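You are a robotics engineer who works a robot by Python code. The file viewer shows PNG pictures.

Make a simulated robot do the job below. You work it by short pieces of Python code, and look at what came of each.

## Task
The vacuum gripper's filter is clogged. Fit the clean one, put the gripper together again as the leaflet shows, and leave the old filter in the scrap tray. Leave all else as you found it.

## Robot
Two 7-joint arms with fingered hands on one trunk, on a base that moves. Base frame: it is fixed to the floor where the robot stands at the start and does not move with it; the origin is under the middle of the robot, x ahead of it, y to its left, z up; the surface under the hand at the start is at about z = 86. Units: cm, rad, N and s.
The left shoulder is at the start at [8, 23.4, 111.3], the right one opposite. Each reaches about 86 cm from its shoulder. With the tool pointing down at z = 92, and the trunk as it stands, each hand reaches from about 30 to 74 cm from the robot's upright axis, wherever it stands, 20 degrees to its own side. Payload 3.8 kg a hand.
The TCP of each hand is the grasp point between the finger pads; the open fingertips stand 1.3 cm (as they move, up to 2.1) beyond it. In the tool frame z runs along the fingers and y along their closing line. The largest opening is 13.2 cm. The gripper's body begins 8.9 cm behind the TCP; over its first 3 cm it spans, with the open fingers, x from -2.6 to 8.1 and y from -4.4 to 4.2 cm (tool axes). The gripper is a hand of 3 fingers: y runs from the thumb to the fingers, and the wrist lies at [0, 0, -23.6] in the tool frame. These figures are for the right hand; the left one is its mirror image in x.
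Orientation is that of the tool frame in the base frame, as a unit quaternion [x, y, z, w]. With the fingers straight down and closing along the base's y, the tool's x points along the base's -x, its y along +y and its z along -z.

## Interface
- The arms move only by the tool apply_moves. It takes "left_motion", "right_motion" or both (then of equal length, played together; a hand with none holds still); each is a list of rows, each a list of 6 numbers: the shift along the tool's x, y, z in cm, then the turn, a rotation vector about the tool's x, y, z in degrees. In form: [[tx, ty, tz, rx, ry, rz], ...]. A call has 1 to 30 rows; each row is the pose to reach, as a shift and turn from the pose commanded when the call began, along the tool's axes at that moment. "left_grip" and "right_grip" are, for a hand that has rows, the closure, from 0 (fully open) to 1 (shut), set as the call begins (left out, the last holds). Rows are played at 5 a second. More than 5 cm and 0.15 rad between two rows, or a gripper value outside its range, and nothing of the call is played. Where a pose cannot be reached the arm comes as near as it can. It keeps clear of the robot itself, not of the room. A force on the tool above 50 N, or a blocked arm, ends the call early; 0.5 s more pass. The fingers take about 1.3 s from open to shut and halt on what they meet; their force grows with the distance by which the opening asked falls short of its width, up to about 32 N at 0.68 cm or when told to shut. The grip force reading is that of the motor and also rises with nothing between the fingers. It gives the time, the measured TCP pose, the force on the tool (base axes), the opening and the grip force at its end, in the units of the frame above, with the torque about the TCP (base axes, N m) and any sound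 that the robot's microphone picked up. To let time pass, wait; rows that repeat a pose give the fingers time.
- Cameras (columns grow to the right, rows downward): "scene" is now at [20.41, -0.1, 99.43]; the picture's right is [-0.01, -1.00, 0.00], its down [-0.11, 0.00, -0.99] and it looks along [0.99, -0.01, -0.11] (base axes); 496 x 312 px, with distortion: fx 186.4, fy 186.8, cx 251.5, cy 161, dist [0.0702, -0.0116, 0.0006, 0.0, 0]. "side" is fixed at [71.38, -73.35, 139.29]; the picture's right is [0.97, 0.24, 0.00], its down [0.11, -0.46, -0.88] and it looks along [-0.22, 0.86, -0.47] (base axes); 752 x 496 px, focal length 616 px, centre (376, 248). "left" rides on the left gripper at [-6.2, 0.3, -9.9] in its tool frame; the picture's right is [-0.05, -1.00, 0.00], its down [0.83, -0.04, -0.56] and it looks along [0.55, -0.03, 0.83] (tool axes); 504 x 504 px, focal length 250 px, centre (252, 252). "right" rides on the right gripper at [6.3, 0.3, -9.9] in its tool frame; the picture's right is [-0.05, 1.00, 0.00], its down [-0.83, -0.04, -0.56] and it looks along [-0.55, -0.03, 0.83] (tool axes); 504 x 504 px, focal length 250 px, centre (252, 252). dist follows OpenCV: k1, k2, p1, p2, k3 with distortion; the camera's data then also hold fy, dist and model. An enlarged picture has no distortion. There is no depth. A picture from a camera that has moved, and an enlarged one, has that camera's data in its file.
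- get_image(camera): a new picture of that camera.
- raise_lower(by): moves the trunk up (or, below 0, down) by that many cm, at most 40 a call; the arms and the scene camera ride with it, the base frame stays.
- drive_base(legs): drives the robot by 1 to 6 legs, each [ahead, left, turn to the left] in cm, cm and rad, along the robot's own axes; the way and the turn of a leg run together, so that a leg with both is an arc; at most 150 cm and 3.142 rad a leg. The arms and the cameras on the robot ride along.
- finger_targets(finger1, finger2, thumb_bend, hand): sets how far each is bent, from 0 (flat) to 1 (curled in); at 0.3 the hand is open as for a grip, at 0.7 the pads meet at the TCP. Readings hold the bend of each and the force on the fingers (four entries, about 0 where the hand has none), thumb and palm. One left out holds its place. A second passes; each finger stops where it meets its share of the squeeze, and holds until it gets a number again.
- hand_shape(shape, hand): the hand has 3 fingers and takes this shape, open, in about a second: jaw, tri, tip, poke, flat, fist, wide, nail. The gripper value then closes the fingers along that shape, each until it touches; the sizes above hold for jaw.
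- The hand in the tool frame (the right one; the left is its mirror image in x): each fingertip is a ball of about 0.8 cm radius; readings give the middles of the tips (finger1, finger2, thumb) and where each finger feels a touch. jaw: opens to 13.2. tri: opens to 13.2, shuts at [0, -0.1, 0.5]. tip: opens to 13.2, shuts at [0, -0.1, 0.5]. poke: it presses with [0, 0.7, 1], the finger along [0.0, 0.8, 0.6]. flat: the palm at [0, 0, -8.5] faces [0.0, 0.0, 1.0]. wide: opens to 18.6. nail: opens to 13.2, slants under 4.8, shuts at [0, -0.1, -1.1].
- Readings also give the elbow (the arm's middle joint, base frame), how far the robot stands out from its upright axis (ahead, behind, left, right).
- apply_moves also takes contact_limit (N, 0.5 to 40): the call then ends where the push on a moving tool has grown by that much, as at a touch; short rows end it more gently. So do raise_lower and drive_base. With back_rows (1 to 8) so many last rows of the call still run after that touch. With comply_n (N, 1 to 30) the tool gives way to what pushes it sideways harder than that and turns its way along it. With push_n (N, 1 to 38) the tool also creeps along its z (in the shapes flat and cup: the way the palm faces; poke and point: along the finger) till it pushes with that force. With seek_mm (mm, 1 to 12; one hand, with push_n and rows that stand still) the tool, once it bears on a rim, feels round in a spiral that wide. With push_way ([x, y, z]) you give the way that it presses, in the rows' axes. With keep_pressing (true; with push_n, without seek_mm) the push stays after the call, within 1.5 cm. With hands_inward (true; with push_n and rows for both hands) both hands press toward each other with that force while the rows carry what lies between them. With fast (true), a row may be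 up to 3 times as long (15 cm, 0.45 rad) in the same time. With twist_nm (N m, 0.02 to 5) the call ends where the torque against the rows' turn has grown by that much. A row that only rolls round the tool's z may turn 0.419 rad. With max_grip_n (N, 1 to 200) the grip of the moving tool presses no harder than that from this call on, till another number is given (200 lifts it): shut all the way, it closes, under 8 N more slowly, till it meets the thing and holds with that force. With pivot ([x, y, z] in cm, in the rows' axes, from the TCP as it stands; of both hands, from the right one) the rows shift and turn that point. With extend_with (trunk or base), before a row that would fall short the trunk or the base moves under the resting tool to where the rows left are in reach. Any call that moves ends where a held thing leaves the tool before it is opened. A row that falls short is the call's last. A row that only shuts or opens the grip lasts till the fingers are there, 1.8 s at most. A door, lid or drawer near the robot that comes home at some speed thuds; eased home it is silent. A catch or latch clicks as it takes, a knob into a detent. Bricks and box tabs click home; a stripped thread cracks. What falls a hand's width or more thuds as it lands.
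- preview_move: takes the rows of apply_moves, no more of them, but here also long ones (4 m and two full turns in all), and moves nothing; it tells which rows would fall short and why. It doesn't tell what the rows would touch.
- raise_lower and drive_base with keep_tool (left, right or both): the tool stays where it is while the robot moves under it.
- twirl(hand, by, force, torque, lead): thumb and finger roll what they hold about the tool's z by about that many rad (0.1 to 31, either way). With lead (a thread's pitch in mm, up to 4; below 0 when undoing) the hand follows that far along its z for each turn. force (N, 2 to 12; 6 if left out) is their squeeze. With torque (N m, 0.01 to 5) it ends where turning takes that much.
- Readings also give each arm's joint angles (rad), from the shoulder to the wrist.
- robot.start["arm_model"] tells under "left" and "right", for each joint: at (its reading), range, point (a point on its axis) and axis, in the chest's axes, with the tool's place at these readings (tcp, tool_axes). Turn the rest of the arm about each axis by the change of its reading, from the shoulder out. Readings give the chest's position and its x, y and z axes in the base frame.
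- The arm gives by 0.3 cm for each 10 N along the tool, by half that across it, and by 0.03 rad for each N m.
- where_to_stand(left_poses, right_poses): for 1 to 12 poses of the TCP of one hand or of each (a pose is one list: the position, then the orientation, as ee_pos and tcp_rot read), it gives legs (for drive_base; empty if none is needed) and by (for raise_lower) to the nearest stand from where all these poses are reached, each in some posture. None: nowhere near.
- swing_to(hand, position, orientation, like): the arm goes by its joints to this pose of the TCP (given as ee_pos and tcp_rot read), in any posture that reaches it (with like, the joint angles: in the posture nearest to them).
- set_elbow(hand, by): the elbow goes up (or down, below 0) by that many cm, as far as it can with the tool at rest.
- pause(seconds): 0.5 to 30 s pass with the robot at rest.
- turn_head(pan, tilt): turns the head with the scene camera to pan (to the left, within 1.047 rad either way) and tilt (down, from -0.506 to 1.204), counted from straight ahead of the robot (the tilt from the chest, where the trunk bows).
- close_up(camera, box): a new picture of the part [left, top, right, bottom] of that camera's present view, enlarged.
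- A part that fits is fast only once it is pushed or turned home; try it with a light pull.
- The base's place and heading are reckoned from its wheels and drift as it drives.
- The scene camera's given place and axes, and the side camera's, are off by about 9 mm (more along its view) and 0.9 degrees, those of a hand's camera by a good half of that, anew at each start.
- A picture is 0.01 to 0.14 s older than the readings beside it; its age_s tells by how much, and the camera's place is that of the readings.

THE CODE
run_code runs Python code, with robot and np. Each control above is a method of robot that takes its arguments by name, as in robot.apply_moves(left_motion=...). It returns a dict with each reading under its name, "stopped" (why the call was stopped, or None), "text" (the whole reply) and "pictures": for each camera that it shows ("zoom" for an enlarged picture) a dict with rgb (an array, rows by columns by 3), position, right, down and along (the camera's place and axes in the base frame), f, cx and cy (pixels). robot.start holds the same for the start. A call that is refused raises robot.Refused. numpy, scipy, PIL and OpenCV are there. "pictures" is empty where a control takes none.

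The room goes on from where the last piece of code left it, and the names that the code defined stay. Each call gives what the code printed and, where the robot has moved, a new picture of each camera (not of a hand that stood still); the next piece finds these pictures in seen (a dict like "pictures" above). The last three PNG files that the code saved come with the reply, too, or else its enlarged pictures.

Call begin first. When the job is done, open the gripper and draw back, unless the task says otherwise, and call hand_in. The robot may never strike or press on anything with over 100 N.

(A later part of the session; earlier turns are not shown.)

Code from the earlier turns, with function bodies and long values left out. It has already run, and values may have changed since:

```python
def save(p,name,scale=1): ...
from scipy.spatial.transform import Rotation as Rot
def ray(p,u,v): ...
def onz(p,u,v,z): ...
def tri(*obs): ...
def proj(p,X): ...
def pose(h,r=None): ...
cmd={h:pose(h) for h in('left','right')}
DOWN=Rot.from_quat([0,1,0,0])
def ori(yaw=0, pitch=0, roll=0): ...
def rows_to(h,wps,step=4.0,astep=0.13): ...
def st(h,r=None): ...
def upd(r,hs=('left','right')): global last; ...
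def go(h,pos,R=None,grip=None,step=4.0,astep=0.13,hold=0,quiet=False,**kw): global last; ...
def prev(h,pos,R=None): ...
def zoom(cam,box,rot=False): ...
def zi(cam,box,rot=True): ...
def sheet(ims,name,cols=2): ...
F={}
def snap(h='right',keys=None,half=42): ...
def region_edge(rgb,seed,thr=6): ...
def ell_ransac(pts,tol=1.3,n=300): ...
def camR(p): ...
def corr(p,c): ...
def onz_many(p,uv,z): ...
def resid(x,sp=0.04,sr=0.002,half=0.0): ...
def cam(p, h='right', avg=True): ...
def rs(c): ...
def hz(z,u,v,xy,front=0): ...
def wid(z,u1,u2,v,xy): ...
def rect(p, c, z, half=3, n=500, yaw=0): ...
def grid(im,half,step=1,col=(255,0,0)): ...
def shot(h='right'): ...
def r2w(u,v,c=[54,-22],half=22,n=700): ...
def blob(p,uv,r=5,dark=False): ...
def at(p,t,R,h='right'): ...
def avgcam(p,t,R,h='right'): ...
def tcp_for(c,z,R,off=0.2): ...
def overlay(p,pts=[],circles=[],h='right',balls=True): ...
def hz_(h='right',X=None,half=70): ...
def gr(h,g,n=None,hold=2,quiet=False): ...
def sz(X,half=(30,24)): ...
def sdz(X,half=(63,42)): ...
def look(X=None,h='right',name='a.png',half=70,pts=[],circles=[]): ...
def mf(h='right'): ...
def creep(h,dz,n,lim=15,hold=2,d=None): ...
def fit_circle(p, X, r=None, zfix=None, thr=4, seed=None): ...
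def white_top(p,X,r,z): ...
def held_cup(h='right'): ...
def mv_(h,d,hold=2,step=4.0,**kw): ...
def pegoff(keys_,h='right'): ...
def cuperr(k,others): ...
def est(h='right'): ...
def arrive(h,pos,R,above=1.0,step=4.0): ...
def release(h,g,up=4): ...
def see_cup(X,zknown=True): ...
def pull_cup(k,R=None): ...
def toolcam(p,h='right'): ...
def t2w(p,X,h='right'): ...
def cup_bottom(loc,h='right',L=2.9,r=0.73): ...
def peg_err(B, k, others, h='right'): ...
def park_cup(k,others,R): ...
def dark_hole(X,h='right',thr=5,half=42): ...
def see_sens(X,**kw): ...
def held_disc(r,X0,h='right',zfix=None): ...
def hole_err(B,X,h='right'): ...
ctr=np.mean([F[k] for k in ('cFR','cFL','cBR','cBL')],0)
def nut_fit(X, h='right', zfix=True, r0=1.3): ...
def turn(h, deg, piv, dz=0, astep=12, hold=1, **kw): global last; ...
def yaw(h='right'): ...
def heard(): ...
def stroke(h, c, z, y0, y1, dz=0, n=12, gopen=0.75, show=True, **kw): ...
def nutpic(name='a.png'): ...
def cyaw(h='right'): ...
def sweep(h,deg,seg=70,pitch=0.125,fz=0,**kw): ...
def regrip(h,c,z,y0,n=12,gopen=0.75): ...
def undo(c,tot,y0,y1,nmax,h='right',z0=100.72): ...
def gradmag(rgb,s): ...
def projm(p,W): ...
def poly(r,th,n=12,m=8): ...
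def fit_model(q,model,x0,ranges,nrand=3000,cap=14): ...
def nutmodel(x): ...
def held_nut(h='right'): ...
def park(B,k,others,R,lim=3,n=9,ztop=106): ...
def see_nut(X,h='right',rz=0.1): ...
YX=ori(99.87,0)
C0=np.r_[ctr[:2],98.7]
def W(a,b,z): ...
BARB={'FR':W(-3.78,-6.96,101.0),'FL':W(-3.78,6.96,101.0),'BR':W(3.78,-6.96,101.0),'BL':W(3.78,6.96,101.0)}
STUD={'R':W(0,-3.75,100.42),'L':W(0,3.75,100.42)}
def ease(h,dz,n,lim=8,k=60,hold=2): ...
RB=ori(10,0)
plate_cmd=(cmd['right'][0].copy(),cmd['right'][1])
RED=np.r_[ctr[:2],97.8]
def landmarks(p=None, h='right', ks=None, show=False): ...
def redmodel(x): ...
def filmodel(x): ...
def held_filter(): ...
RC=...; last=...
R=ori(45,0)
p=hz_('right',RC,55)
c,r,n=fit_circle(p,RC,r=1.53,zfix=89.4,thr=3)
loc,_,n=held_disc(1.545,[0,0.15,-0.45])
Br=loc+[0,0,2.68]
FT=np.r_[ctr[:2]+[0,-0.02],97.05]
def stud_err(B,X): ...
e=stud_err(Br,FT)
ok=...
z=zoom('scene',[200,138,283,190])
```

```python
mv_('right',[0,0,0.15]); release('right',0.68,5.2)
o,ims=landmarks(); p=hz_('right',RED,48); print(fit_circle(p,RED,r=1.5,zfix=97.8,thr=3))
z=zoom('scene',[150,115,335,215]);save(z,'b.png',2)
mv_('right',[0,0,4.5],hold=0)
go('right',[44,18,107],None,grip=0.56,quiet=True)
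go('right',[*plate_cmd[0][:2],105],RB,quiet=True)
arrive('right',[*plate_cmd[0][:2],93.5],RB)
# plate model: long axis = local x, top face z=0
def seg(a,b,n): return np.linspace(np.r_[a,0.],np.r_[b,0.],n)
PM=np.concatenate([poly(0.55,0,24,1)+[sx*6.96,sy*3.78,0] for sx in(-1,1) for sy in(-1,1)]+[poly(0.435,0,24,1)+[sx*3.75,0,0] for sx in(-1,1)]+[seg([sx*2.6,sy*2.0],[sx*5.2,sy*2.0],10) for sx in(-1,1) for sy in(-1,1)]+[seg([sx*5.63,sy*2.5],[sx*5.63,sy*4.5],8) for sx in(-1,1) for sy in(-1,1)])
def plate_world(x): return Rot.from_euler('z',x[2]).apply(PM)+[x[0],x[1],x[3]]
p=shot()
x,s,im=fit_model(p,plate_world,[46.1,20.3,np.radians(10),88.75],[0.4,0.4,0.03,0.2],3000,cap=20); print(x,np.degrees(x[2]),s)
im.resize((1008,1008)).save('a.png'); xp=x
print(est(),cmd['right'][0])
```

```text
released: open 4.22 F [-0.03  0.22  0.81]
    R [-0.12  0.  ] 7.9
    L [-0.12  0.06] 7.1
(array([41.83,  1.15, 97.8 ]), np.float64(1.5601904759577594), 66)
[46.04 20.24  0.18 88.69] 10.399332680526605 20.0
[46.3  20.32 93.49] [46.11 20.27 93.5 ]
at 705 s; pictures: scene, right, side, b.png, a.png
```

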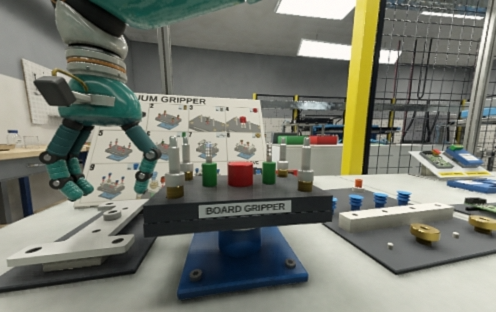

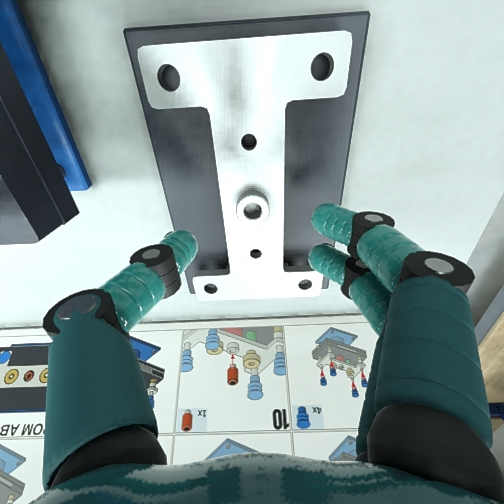

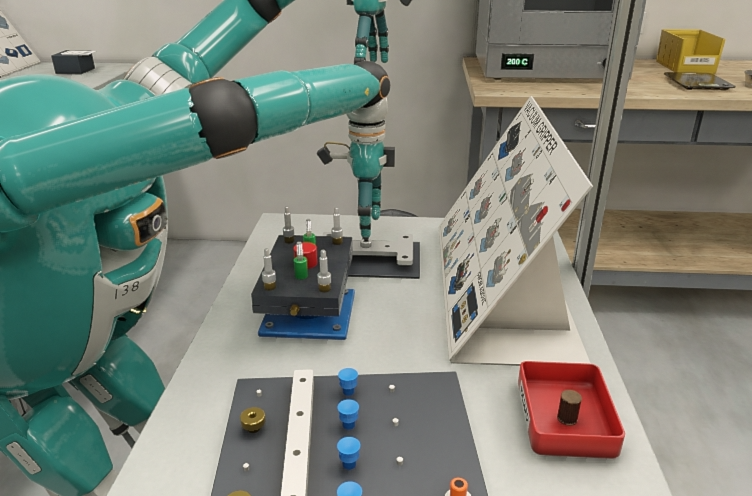

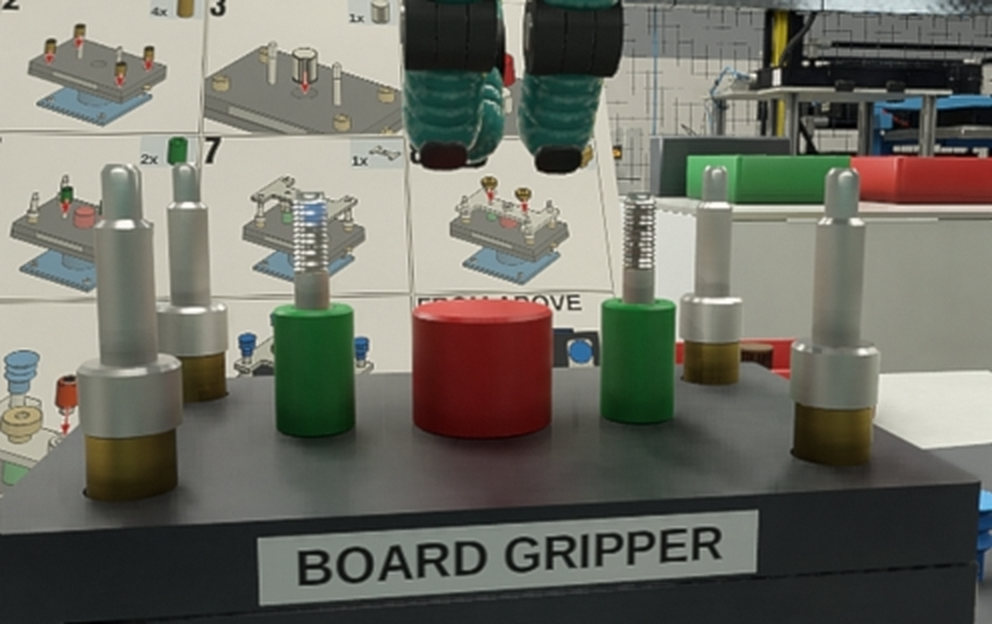

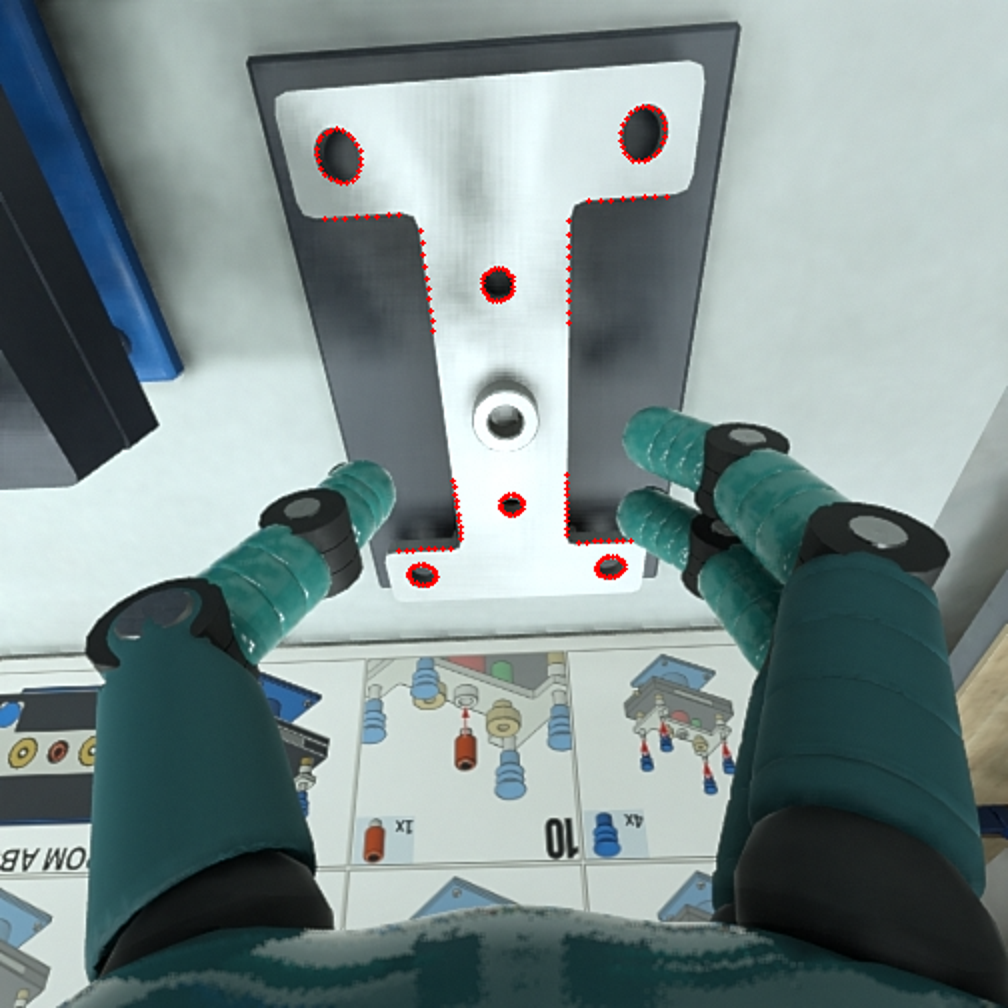

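```python
e=np.r_[xp[:2],0]-est(); 
R=ori(10.25,0)
go('right',cmd['right'][0]+[e[0]*0.9,e[1]*0.9,88.75-93.5],R,step=0.8,hold=2)
gr('right',1.0,28,hold=10); print(mf())
mv_('right',[0,0,1.0],step=0.3,hold=2); print(mf(),last['right_moment'])
def plate_tool(x): return Rot.from_rotvec(x[3:6]).apply(PM)+x[:3]
def held_plate(x0=None):
    p=shot(); q=toolcam(p)
    x,s,im=fit_model(q,plate_tool,[0,0,0.1,0,0,0] if x0 is None else x0,[0.25,0.25,0.2,0.03,0.02,0.015],4000,cap=45)
    print('plate in tool',x[:3],np.degrees(x[3:]),s); return x,im
xt,im=held_plate()
go('right',[*cmd['right'][0][:2],105.5],None,step=2,quiet=True)
go('right',[44,18,105.5],YX,step=2,astep=0.1,quiet=True)
go('right',[*C0[:2],105.5],YX,step=2,hold=2)
xt,im=held_plate(xt); im.resize((1008,1008)).save('a.png')
```

```text
right t=707.0 pos [45.98 20.03 88.66] ypr [10.1  -0.1  -0.12] F [-0.4, 0.1, 0.4] M [-0.01, 0.01, 0.03] open 5.82 gf 0.0 stop: None
right t=710.9 pos [45.99 20.03 88.65] ypr [10.1  -0.1  -0.12] F [-0.4, 0.2, -0.3] M [0.0, -0.01, 0.0] open 3.65 gf 27.5 stop: None
   tips [[1.23, 2.61, 0.5], [-1.17, 2.56, 0.57], [-0.04, -2.5, 0.3]] [13.3, 12.2, 0.0, 0.0, 25.6, 0.0]
[-0.06 -0.11 -0.04]
[-0.1  -0.09 -1.91] [0.02, 0.01, -0.02]
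plate in tool [ 0.02  0.1  -0.13] [ 0.3   0.24 -0.38] 44.958675384521484
right t=720.2 pos [ 42.13   1.25 105.63] ypr [99.82 -0.24 -0.1 ] F [-0.3, 0.2, -1.7] M [-0.01, -0.01, -0.01] open 3.55 gf 28.2 stop: None
plate in tool [ 0.03  0.1  -0.13] [ 0.74 -1.03 -0.1 ] 36.990325927734375
at 720 s; pictures: scene, right, side, a.png
```

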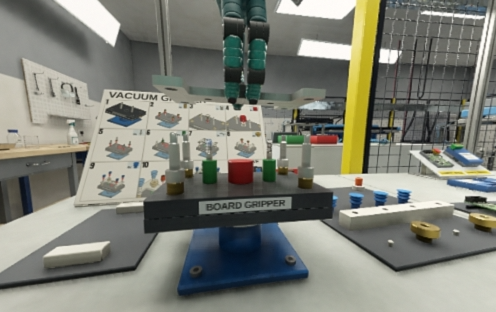

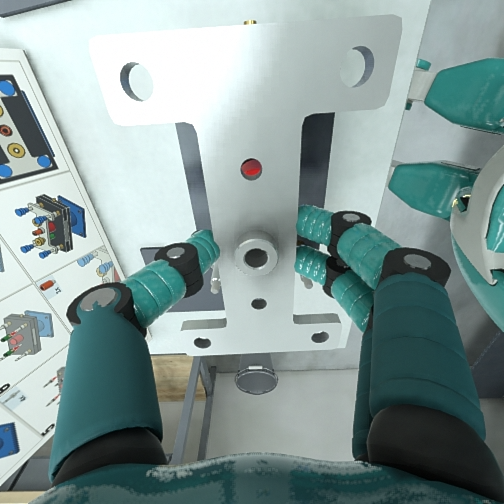

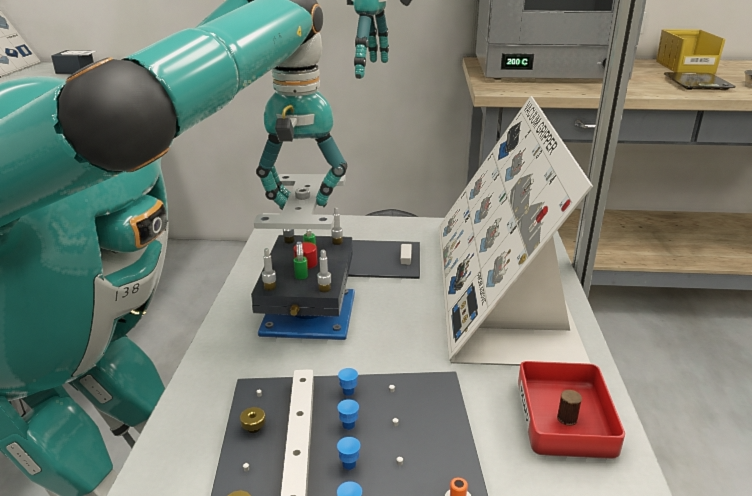

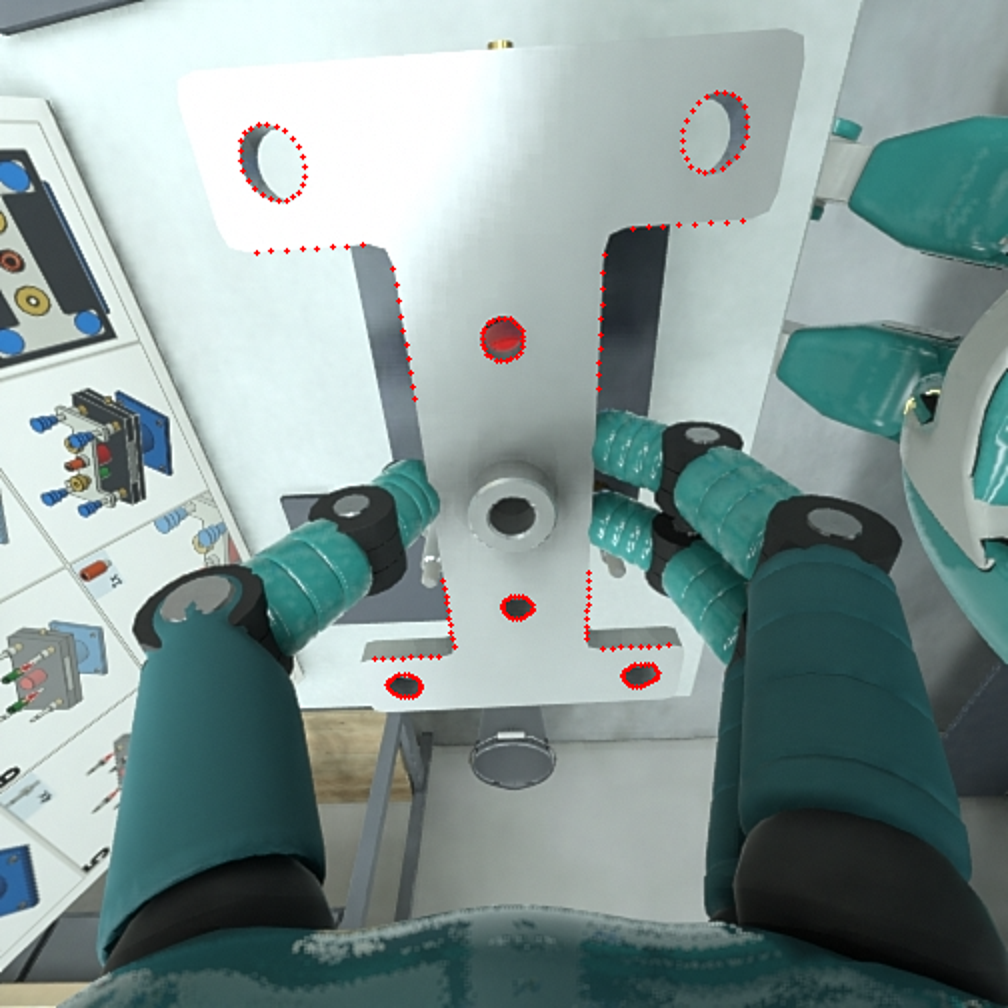

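```python
RP_=YX*Rot.from_rotvec(xt[3:6]).inv()
PT=np.r_[ctr[:2]+[-0.08,0.03],101.05+0.8+0.45]
tg=PT-RP_.apply(xt[:3])
go('right',tg+[-0.12,0,1.0],RP_,step=1,hold=2,quiet=True)
e=tg-est(); print(e)
mv_('right',[e[0]*0.7,e[1]*0.7,e[2]],step=1)
xt,im=held_plate(xt)
def plate_err():
    p=shot(); P=t2w(p,xt[:3]); 
    Rw=camR(p)*camR(toolcam(p)).inv()*Rot.from_rotvec(xt[3:6])
    print('plate centre - model',P-np.r_[ctr[:2],98.7],'ypr',(Rw*DOWN.inv()).as_euler('ZYX',degrees=True))
    return P,Rw
P,Rw=plate_err()
o,ims=landmarks(ks={'R':STUD['R'],'FR':BARB['FR'],'BR':BARB['BR']})
sheet(ims,'b.png',3)
z=zoom('scene',[150,105,335,205]);save(z,'a.png',3)
```

```text
[-0.    0.   -1.09]
plate in tool [ 0.02  0.1  -0.13] [ 0.68 -1.   -0.16] 41.03727340698242
plate centre - model [-0.1   0.07  3.59] ypr [100.07   0.02   0.03]
    R [-0.34  0.38] 6.0
    FR [-0.12  0.04] 7.3
    BR [-0.12  0.04] 5.6
at 722 s; pictures: scene, right, side, b.png, a.png
```

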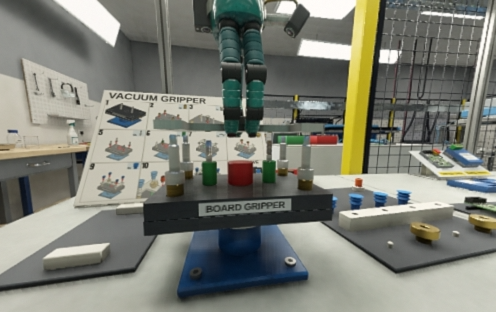

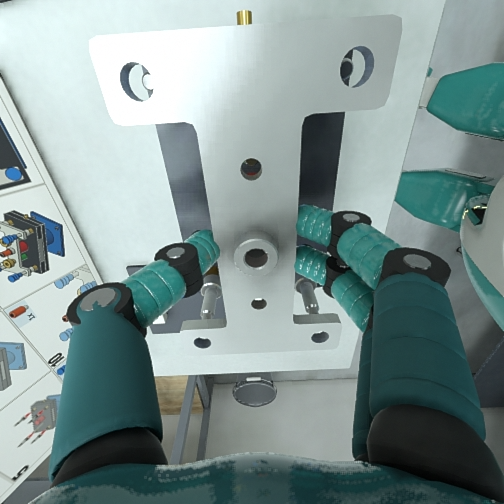

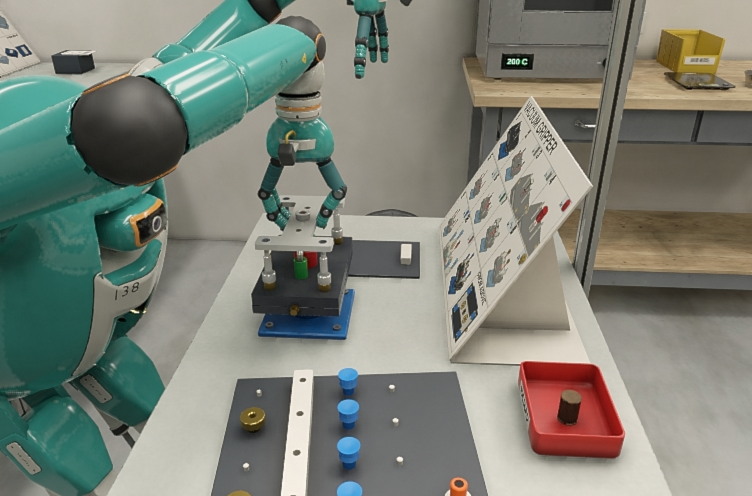

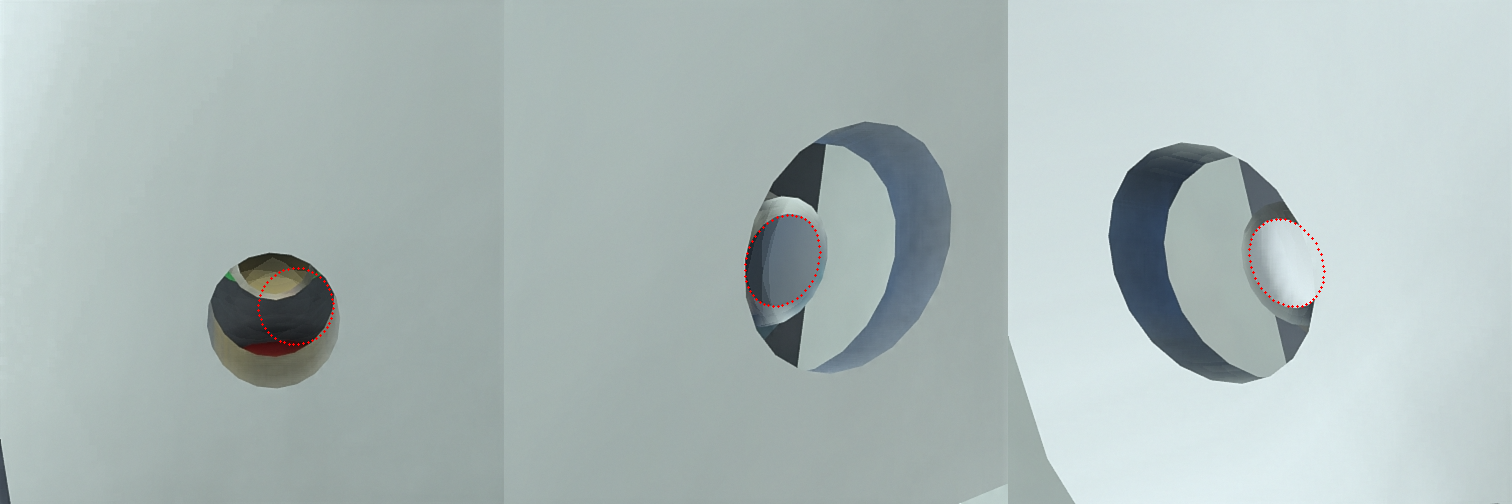

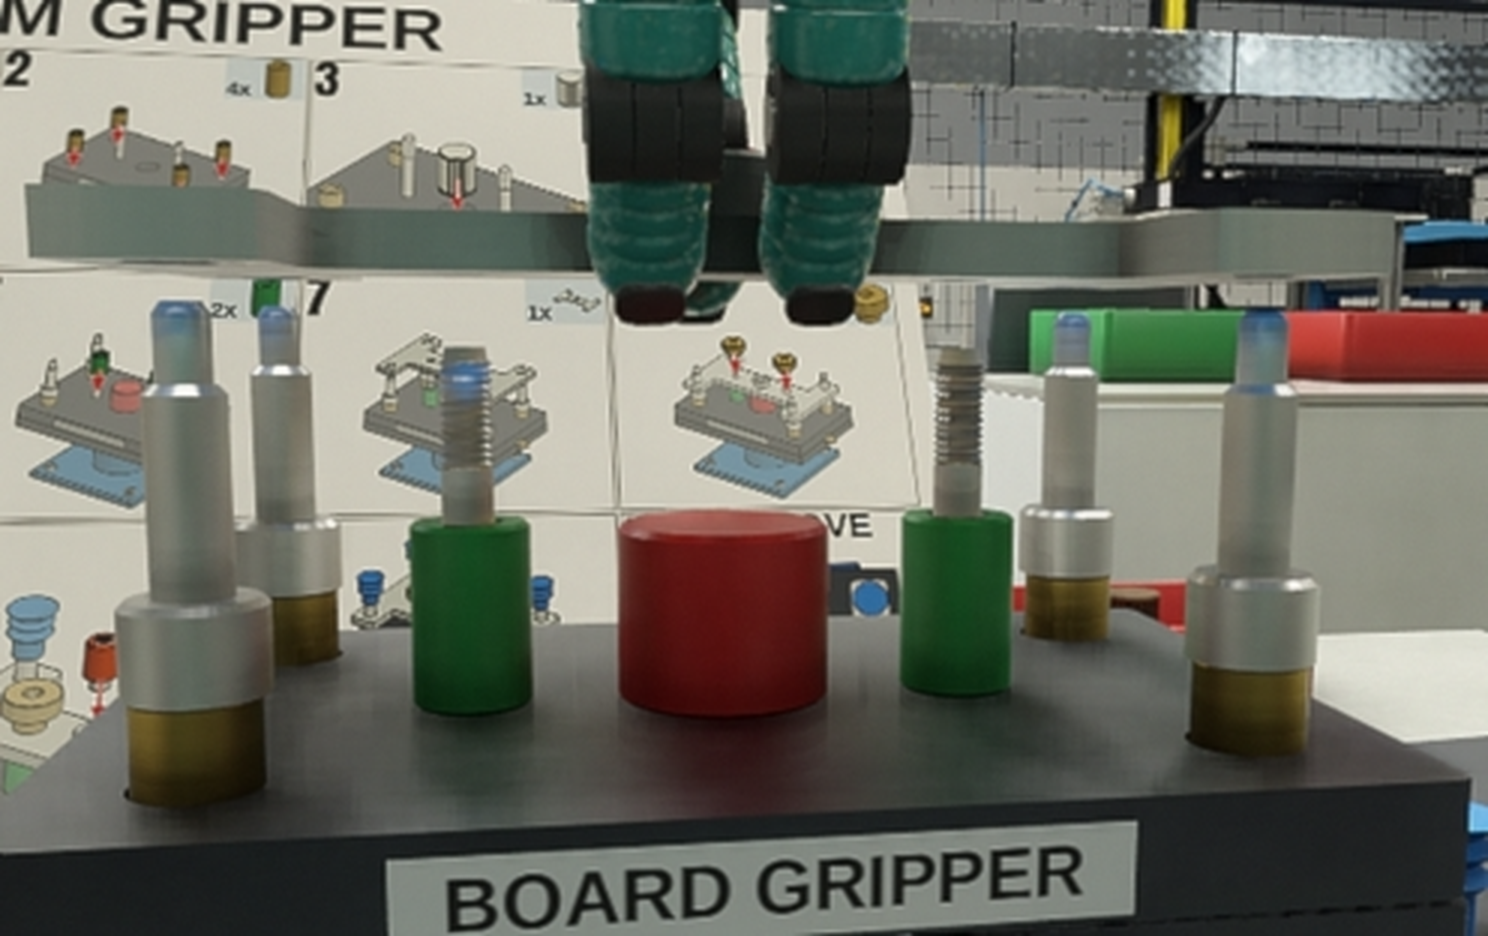

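```python
turn('right',-0.2,[0,0,0]); mv_('right',[-0.02,-0.05,0])
ok=ease('right',-0.2,4,lim=4)
xt,im=held_plate(xt); P,Rw=plate_err()
o,ims=landmarks(ks={'R':STUD['R'],'FR':BARB['FR'],'BR':BARB['BR']})
sheet(ims,'b.png',3)
```

```text
z cmd 101.88 [ 41.95   1.21 101.84] F [ 0.01 -0.03 -1.87] M [0.02, 0.0, 0.01] op 3.55  
  z cmd 101.68 [ 41.97   1.29 101.85] F [ 0.09 -0.38 -2.01] M [-0.03, -0.01, 0.01] op 3.59  
  z cmd 101.48 [ 42.     1.22 101.66] F [ 0.09  0.23 -2.23] M [0.0, -0.02, 0.0] op 3.59  
  z cmd 101.28 [ 42.01   1.09 101.45] F [ 0.41 -0.11 -1.91] M [0.01, 0.01, 0.01] op 3.59  
plate in tool [ 0.02  0.1  -0.12] [ 0.84 -1.39 -0.02] 42.652732849121094
plate centre - model [ 0.   -0.11  2.86] ypr [99.88 -0.41 -0.26]
    R [-0.07 -0.05] 7.4
    FR [-0.08 -0.05] 7.7
    BR [-0.05 -0.04] 8.0
at 726 s; pictures: scene, right, side, b.png
```

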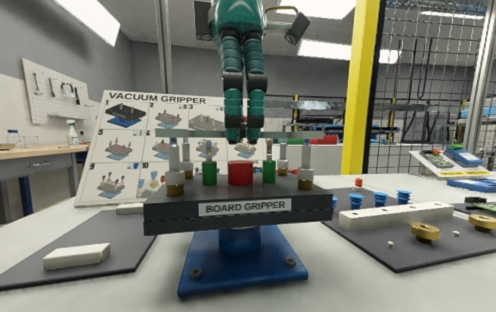

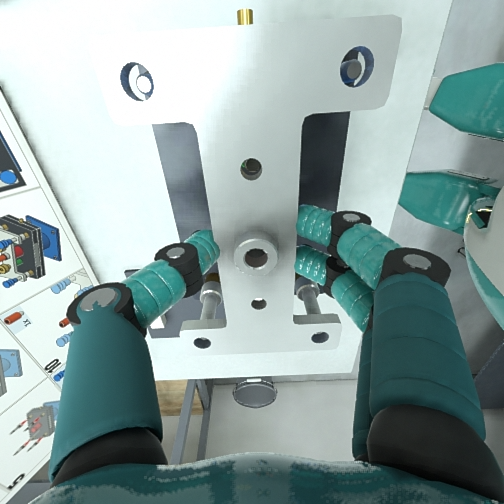

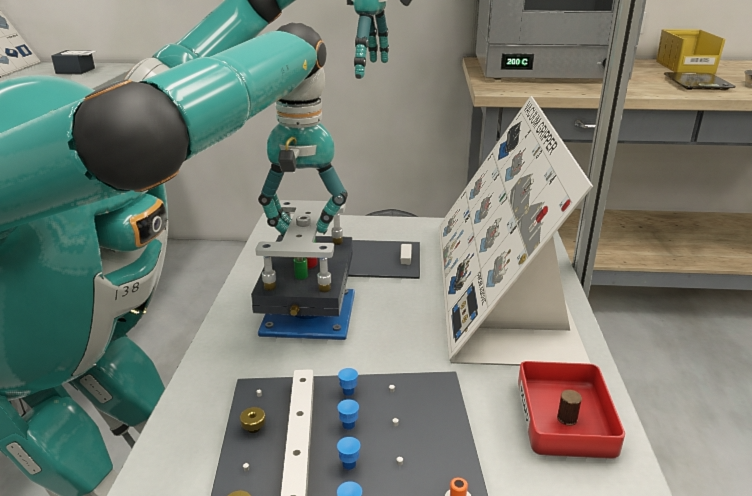

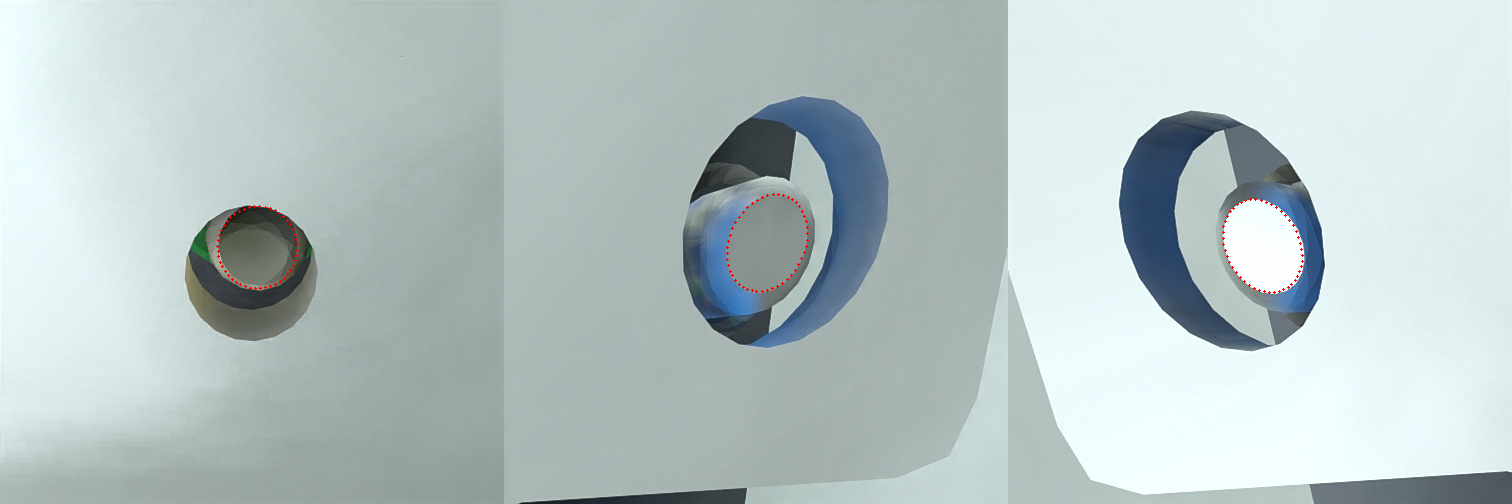

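```python
mv_('right',[-0.05,0.05,0])
ok=ease('right',-0.15,8,lim=3.5)
if ok: ok=ease('right',-0.25,5,lim=3.5)
if ok: ok=ease('right',-0.15,6,lim=3.5)
z=zoom('scene',[150,115,335,215]);save(z,'a.png',3)
```

```text
z cmd 101.13 [ 41.78   1.23 101.24] F [ 0.1  -0.46 -1.68] M [-0.02, -0.03, -0.01] op 3.59  
  z cmd 100.98 [ 41.85   1.13 101.16] F [ 0.13 -0.1  -2.  ] M [-0.01, -0.01, 0.0] op 3.59  
  z cmd 100.83 [ 41.78   1.27 100.98] F [ 0.36 -0.15 -1.71] M [0.01, 0.01, 0.02] op 3.59  
  z cmd 100.68 [ 41.85   1.19 100.81] F [ 0.31 -0.09 -2.62] M [0.05, 0.02, 0.01] op 3.59  
  z cmd 100.53 [ 41.9    1.1  100.49] F [-0.24  0.61 -2.14] M [0.01, 0.01, 0.03] op 3.59  
  z cmd 100.38 [ 41.87   1.36 100.45] F [ 0.3  -0.28 -2.06] M [-0.01, 0.0, 0.03] op 3.59  
  z cmd 100.23 [ 41.9    1.3  100.41] F [ 0.04 -0.52 -2.29] M [-0.03, -0.01, 0.04] op 3.59  
  z cmd 100.08 [ 41.88   1.29 100.27] F [-0.14 -0.34 -1.75] M [0.0, -0.02, 0.01] op 3.59  
  z cmd 99.83 [41.94  1.25 99.89] F [ 0.97 -0.31 -2.25] M [0.01, 0.01, -0.01] op 3.59  
  z cmd 99.58 [41.96  1.19 99.69] F [ 0.16  0.   -2.08] M [-0.01, -0.02, -0.03] op 3.59  
  z cmd 99.33 [41.89  1.15 99.54] F [-0.08 -0.13 -2.11] M [-0.03, 0.0, 0.02] op 3.59  
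  z cmd 99.08 [41.88  1.17 99.07] F [-0.1   0.04 -2.16] M [-0.01, 0.01, 0.01] op 3.59  
  z cmd 98.83 [41.96  1.12 99.07] F [ 0.28 -0.05 -1.85] M [-0.01, -0.02, 0.03] op 3.59  
  z cmd 98.68 [42.01  1.23 98.84] F [-0.12 -0.06 -1.92] M [0.01, 0.0, 0.02] op 3.59  
  z cmd 98.53 [41.93  1.15 98.68] F [-0.07  0.49 -2.35] M [0.0, 0.01, 0.0] op 3.59  
  z cmd 98.38 [41.86  1.06 98.51] F [-0.52  0.22 -2.44] M [-0.03, 0.02, 0.04] op 3.59  
  z cmd 98.23 [42.    1.09 98.5 ] F [-0.26 -0.12  0.59] M [0.01, 0.04, 0.0] op 3.59  
  z cmd 98.08 [42.    1.12 98.47] F [ 0.18 -0.42  4.91] M [-0.01, 0.01, 0.01] op 3.59
at 740 s; pictures: scene, right, side, a.png
```

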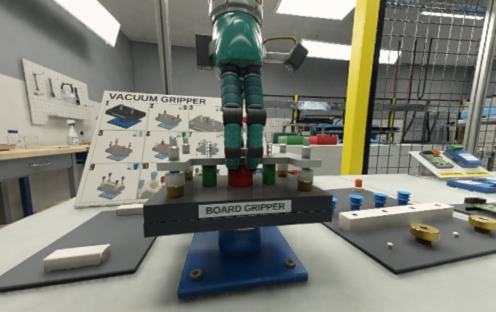

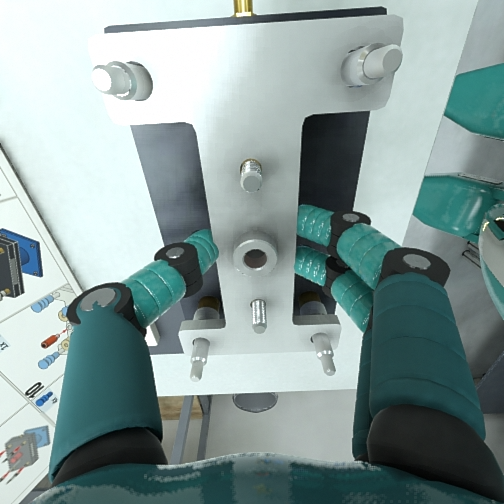

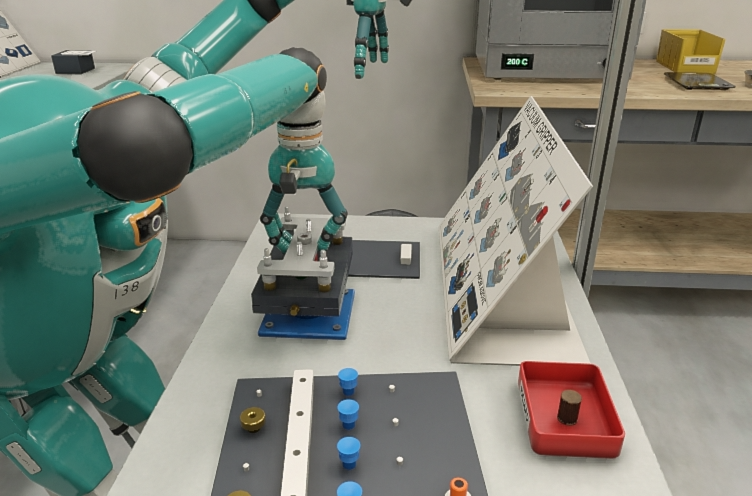

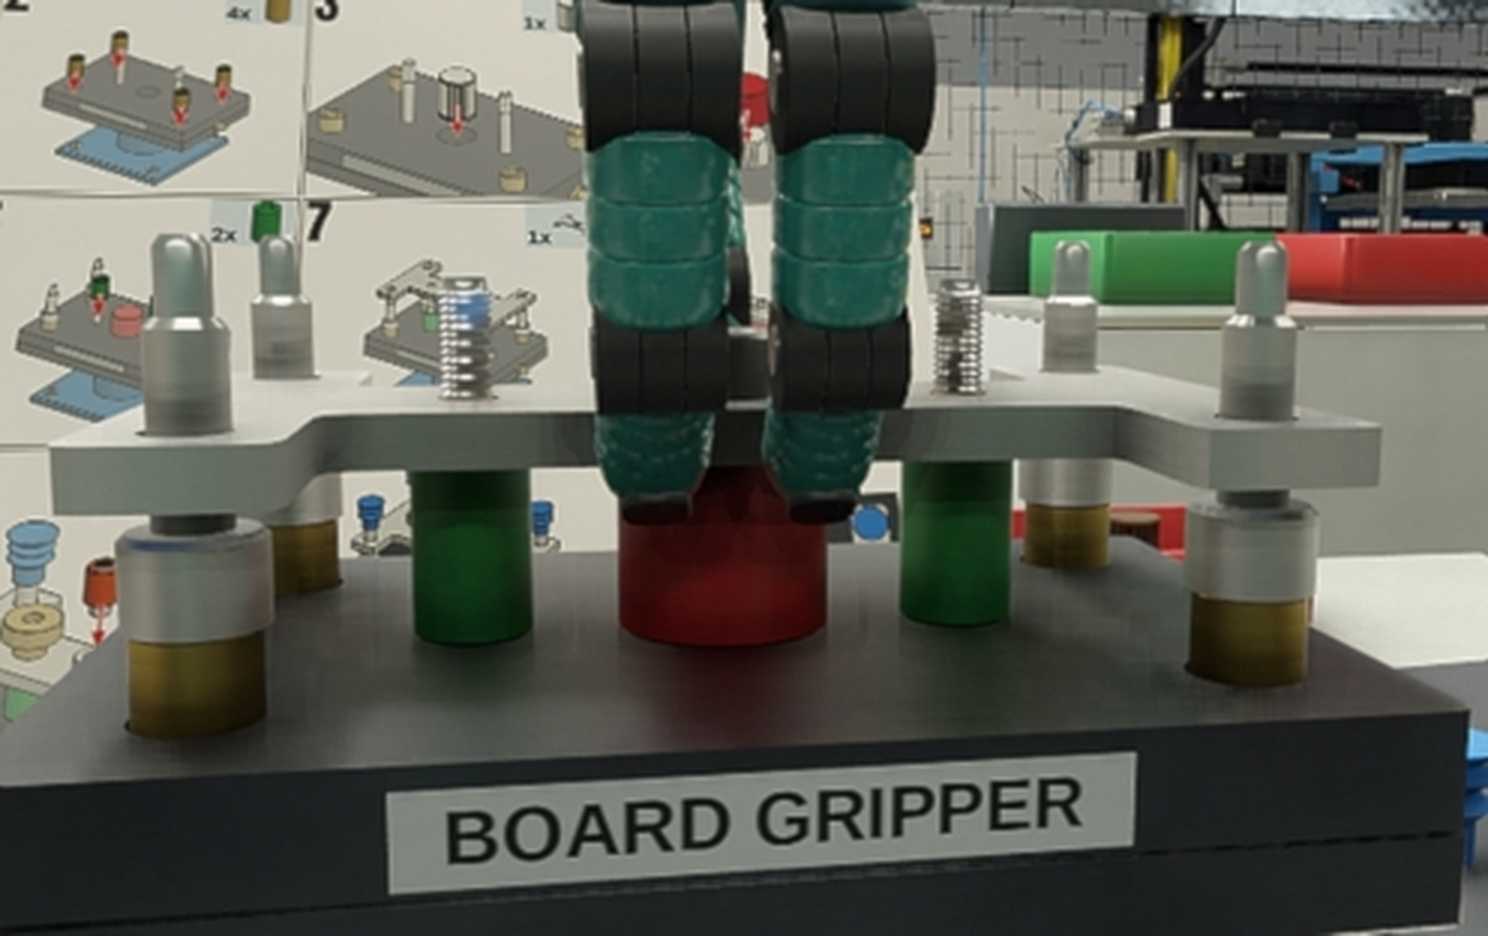

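```python
mv_('right',[0,0,0.2]); release('right',0.58,5)
mv_('right',[0,0,3.5],hold=0)
def fetch_nut(k):
    R=ori(16,0); X=np.r_[F[k][:2],88.73]
    go('right',[X[0],X[1],107],R,grip=0.7,quiet=True)
    arrive('right',tcp_for(X,91.5,R,0.15),R)
    c,th,s,im=see_nut(X); print('nut',c,X,np.degrees(th),s); assert s>8 and np.linalg.norm(c-X)<0.45
    e=tcp_for(c,0,R,0.15)-est(); print(e[:2])
    mv_('right',[e[0]*0.8,e[1]*0.8,88.62-91.5],step=0.7,hold=2)
    gr('right',1.0,14,hold=8); assert 1.6<last['right_opening']<2.3
    ok=ease('right',0.3,4,lim=5); assert ok
    mv_('right',[0,0,3],step=1,hold=0)
    go('right',[*cmd['right'][0][:2],106],None,quiet=True)
def over_stud(k,lm):
    X=np.r_[STUD[k][:2],100.47]
    go('right',[X[0],X[1],106],YX,quiet=True,hold=1)
    x,s,im=held_nut(); print('in hand',x,s); assert s>8
    B=x[:3]+[0,0,2.05]
    arrive('right',X-YX.apply(B)+[0,0,1.2],YX)
    def err():
        o,ims=landmarks(ks=lm); off=np.median(o,0); p=hz_('right',X,48); e=t2w(p,B)-X-np.r_[off,0]; print('  err',e); return e
    e=err(); mv_('right',[-e[0]*0.8,-e[1]*0.8,0.6-e[2]])
    e=err(); mv_('right',[-e[0]*0.8,-e[1]*0.8,0.25-e[2]])
    e=err(); return B,e
fetch_nut('a1')
Bn,e=over_stud('R',{'FR':BARB['FR'],'BR':BARB['BR'],'FL':BARB['FL'],'BL':BARB['BL']})
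z=zoom('scene',[228,120,311,172]);save(z,'a.png',3)
```

```text
released: open 5.51 F [-0.06  0.08  0.55]
nut [ 43.98 -23.94  88.73] [ 43.83 -24.22  88.73] 5.049402813982893 9.771203994750977
[0.11 0.17]
right t=754.4 pos [ 44.14 -24.21  88.71] ypr [16.21  0.02 -0.11] F [0.2, 0.0, -0.3] M [0.04, -0.02, 0.0] open 2.07 gf 12.9 stop: None
   tips [[1.13, 1.74, 0.52], [-1.16, 1.52, 0.56], [0.05, -1.84, 0.41]] [6.5, 4.6, 0.1, 0.0, 10.7, 0.0]
  z cmd 88.92 [ 44.19 -24.22  89.07] F [ 0.    0.27 -0.15] M [0.04, -0.02, 0.03] op 2.1  
  z cmd 89.22 [ 44.14 -24.33  89.23] F [ 0.16  0.02 -0.77] M [0.01, -0.02, 0.01] op 2.1  
  z cmd 89.52 [ 44.25 -24.31  89.67] F [ 0.21 -0.29 -0.39] M [-0.01, -0.04, -0.02] op 2.1  
  z cmd 89.82 [ 44.26 -24.32  89.94] F [-0.01  0.07 -1.19] M [0.0, 0.01, 0.02] op 2.05  
in hand [ 0.22  0.14 -0.28 -0.05] 10.7484769821167
    FR [-0.12  0.04] 7.5
    BR [-0.05  0.05] 8.0
    FL [-0.13  0.08] 7.6
    BL [-0.06  0.13] 7.3
  err [ 0.2  -0.1   1.35]
    FR [-0.06  0.05] 7.7
    BR [-0.08  0.05] 8.0
    FL [-0.06 -0.08] 7.8
    BL [-0.08 -0.03] 7.3
  err [0.09 0.16 0.49]
    FR [-0.09  0.04] 7.4
    BR [-0.05  0.06] 8.0
    FL [-0.11  0.03] 7.8
    BL [-0.06  0.11] 7.4
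  err [ 0.1  -0.06  0.38]
at 765 s; pictures: scene, right, side, a.png
```

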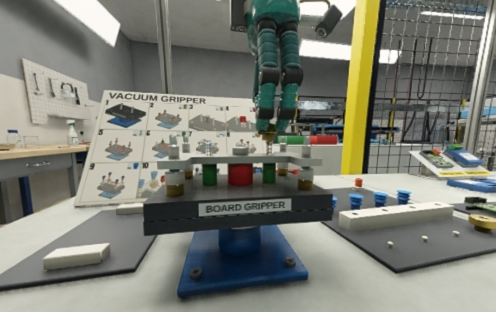

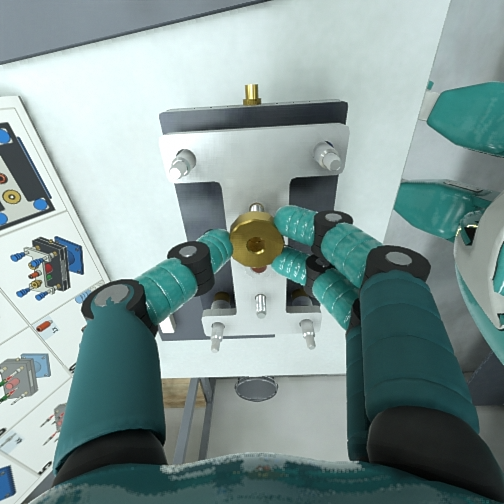

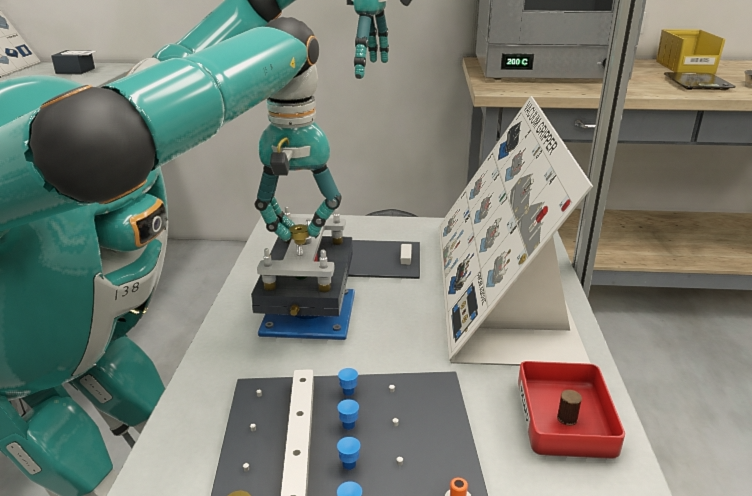

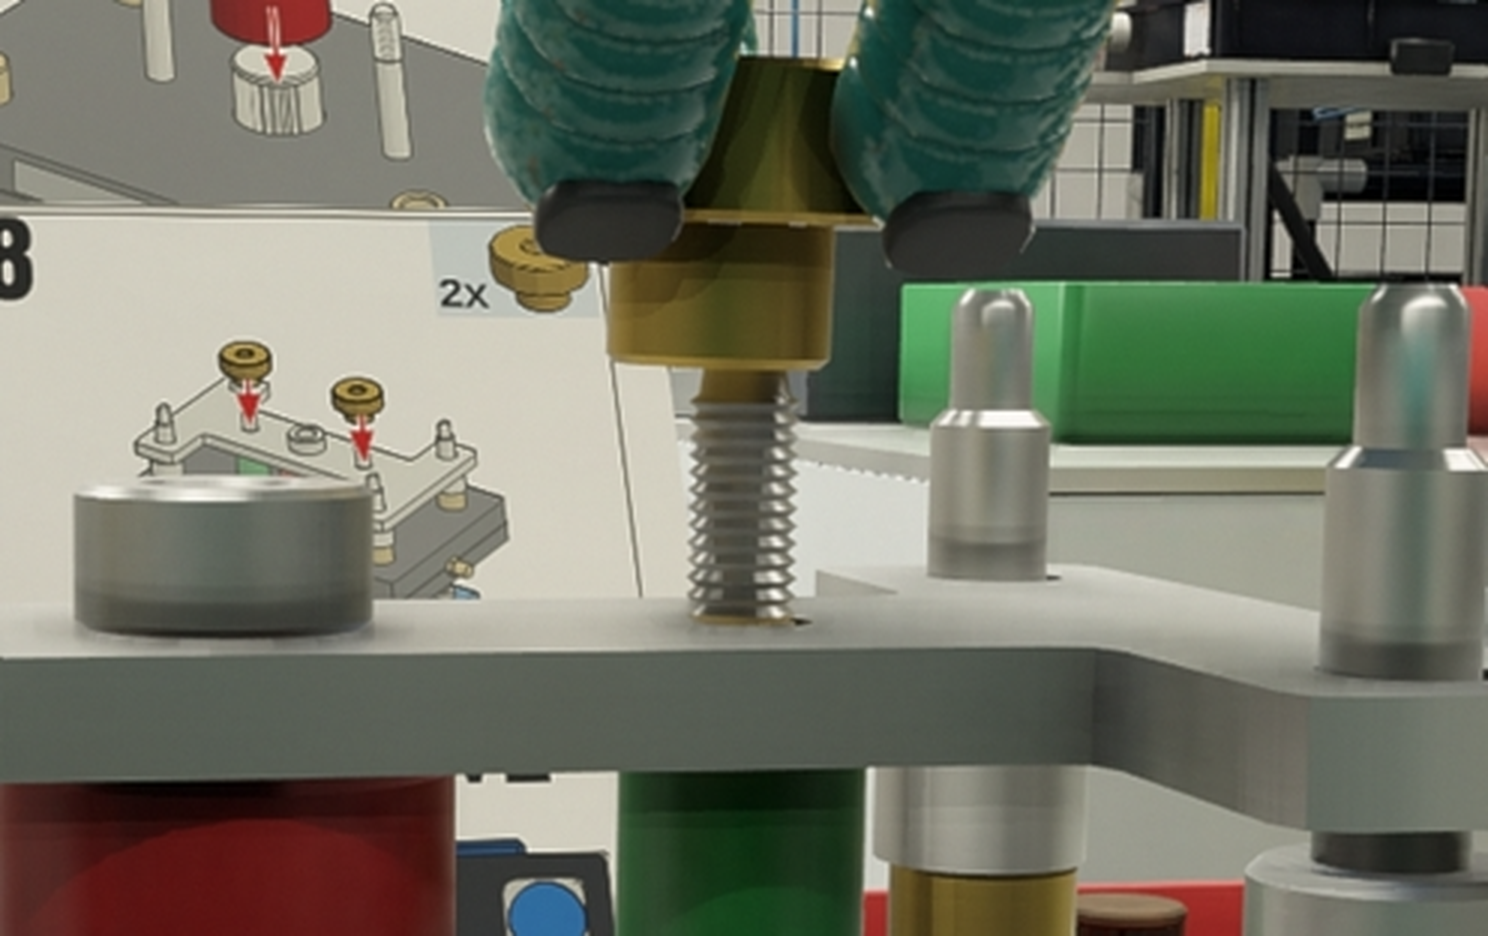

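```python
def nutmodel(x,sg=1):
    return np.concatenate([poly(1.345,x[3]),poly(0.49,x[3],m=5),poly(1.415,x[3])+[0,0,0.07*sg],poly(0.42,x[3],m=3)+[0,0,0.07*sg]])+x[:3]
def see_nut(X,h='right'):
    p=hz_(h,X,45); x,s,im=fit_model(p,lambda x:nutmodel(np.r_[x[0],x[1],X[2],x[2]],-1),[X[0],X[1],0],[0.3,0.3,0.27],1500); return np.r_[x[:2],X[2]],x[2],s,im
mv_('right',[0,0,0.25]); mv_('right',[-0.09,-0.16,0])
x,s,im=held_nut(); print(x,s); im.save('b.png'); Bn=x[:3]+[0,0,2.05]
LM={k:BARB[k] for k in BARB}
def nut_err(B,k,lm=LM):
    X=np.r_[STUD[k][:2],100.47]; o,ims=landmarks(ks=lm); off=np.median(o,0); p=hz_('right',X,48); e=t2w(p,B)-X-np.r_[off,0]; print('  err',e); return e
e=nut_err(Bn,'R')
z=zoom('scene',[228,120,311,172]);save(z,'a.png',2)
```

```text
[ 0.22  0.14 -0.26 -0.02] 10.997551918029785
    FR [-0.07 -0.01] 7.2
    FL [-0.07 -0.08] 7.8
    BR [-0.05 -0.01] 7.7
    BL [-0.05 -0.02] 7.4
  err [-0.01 -0.15  0.58]
at 767 s; pictures: scene, side, b.png, a.png
```

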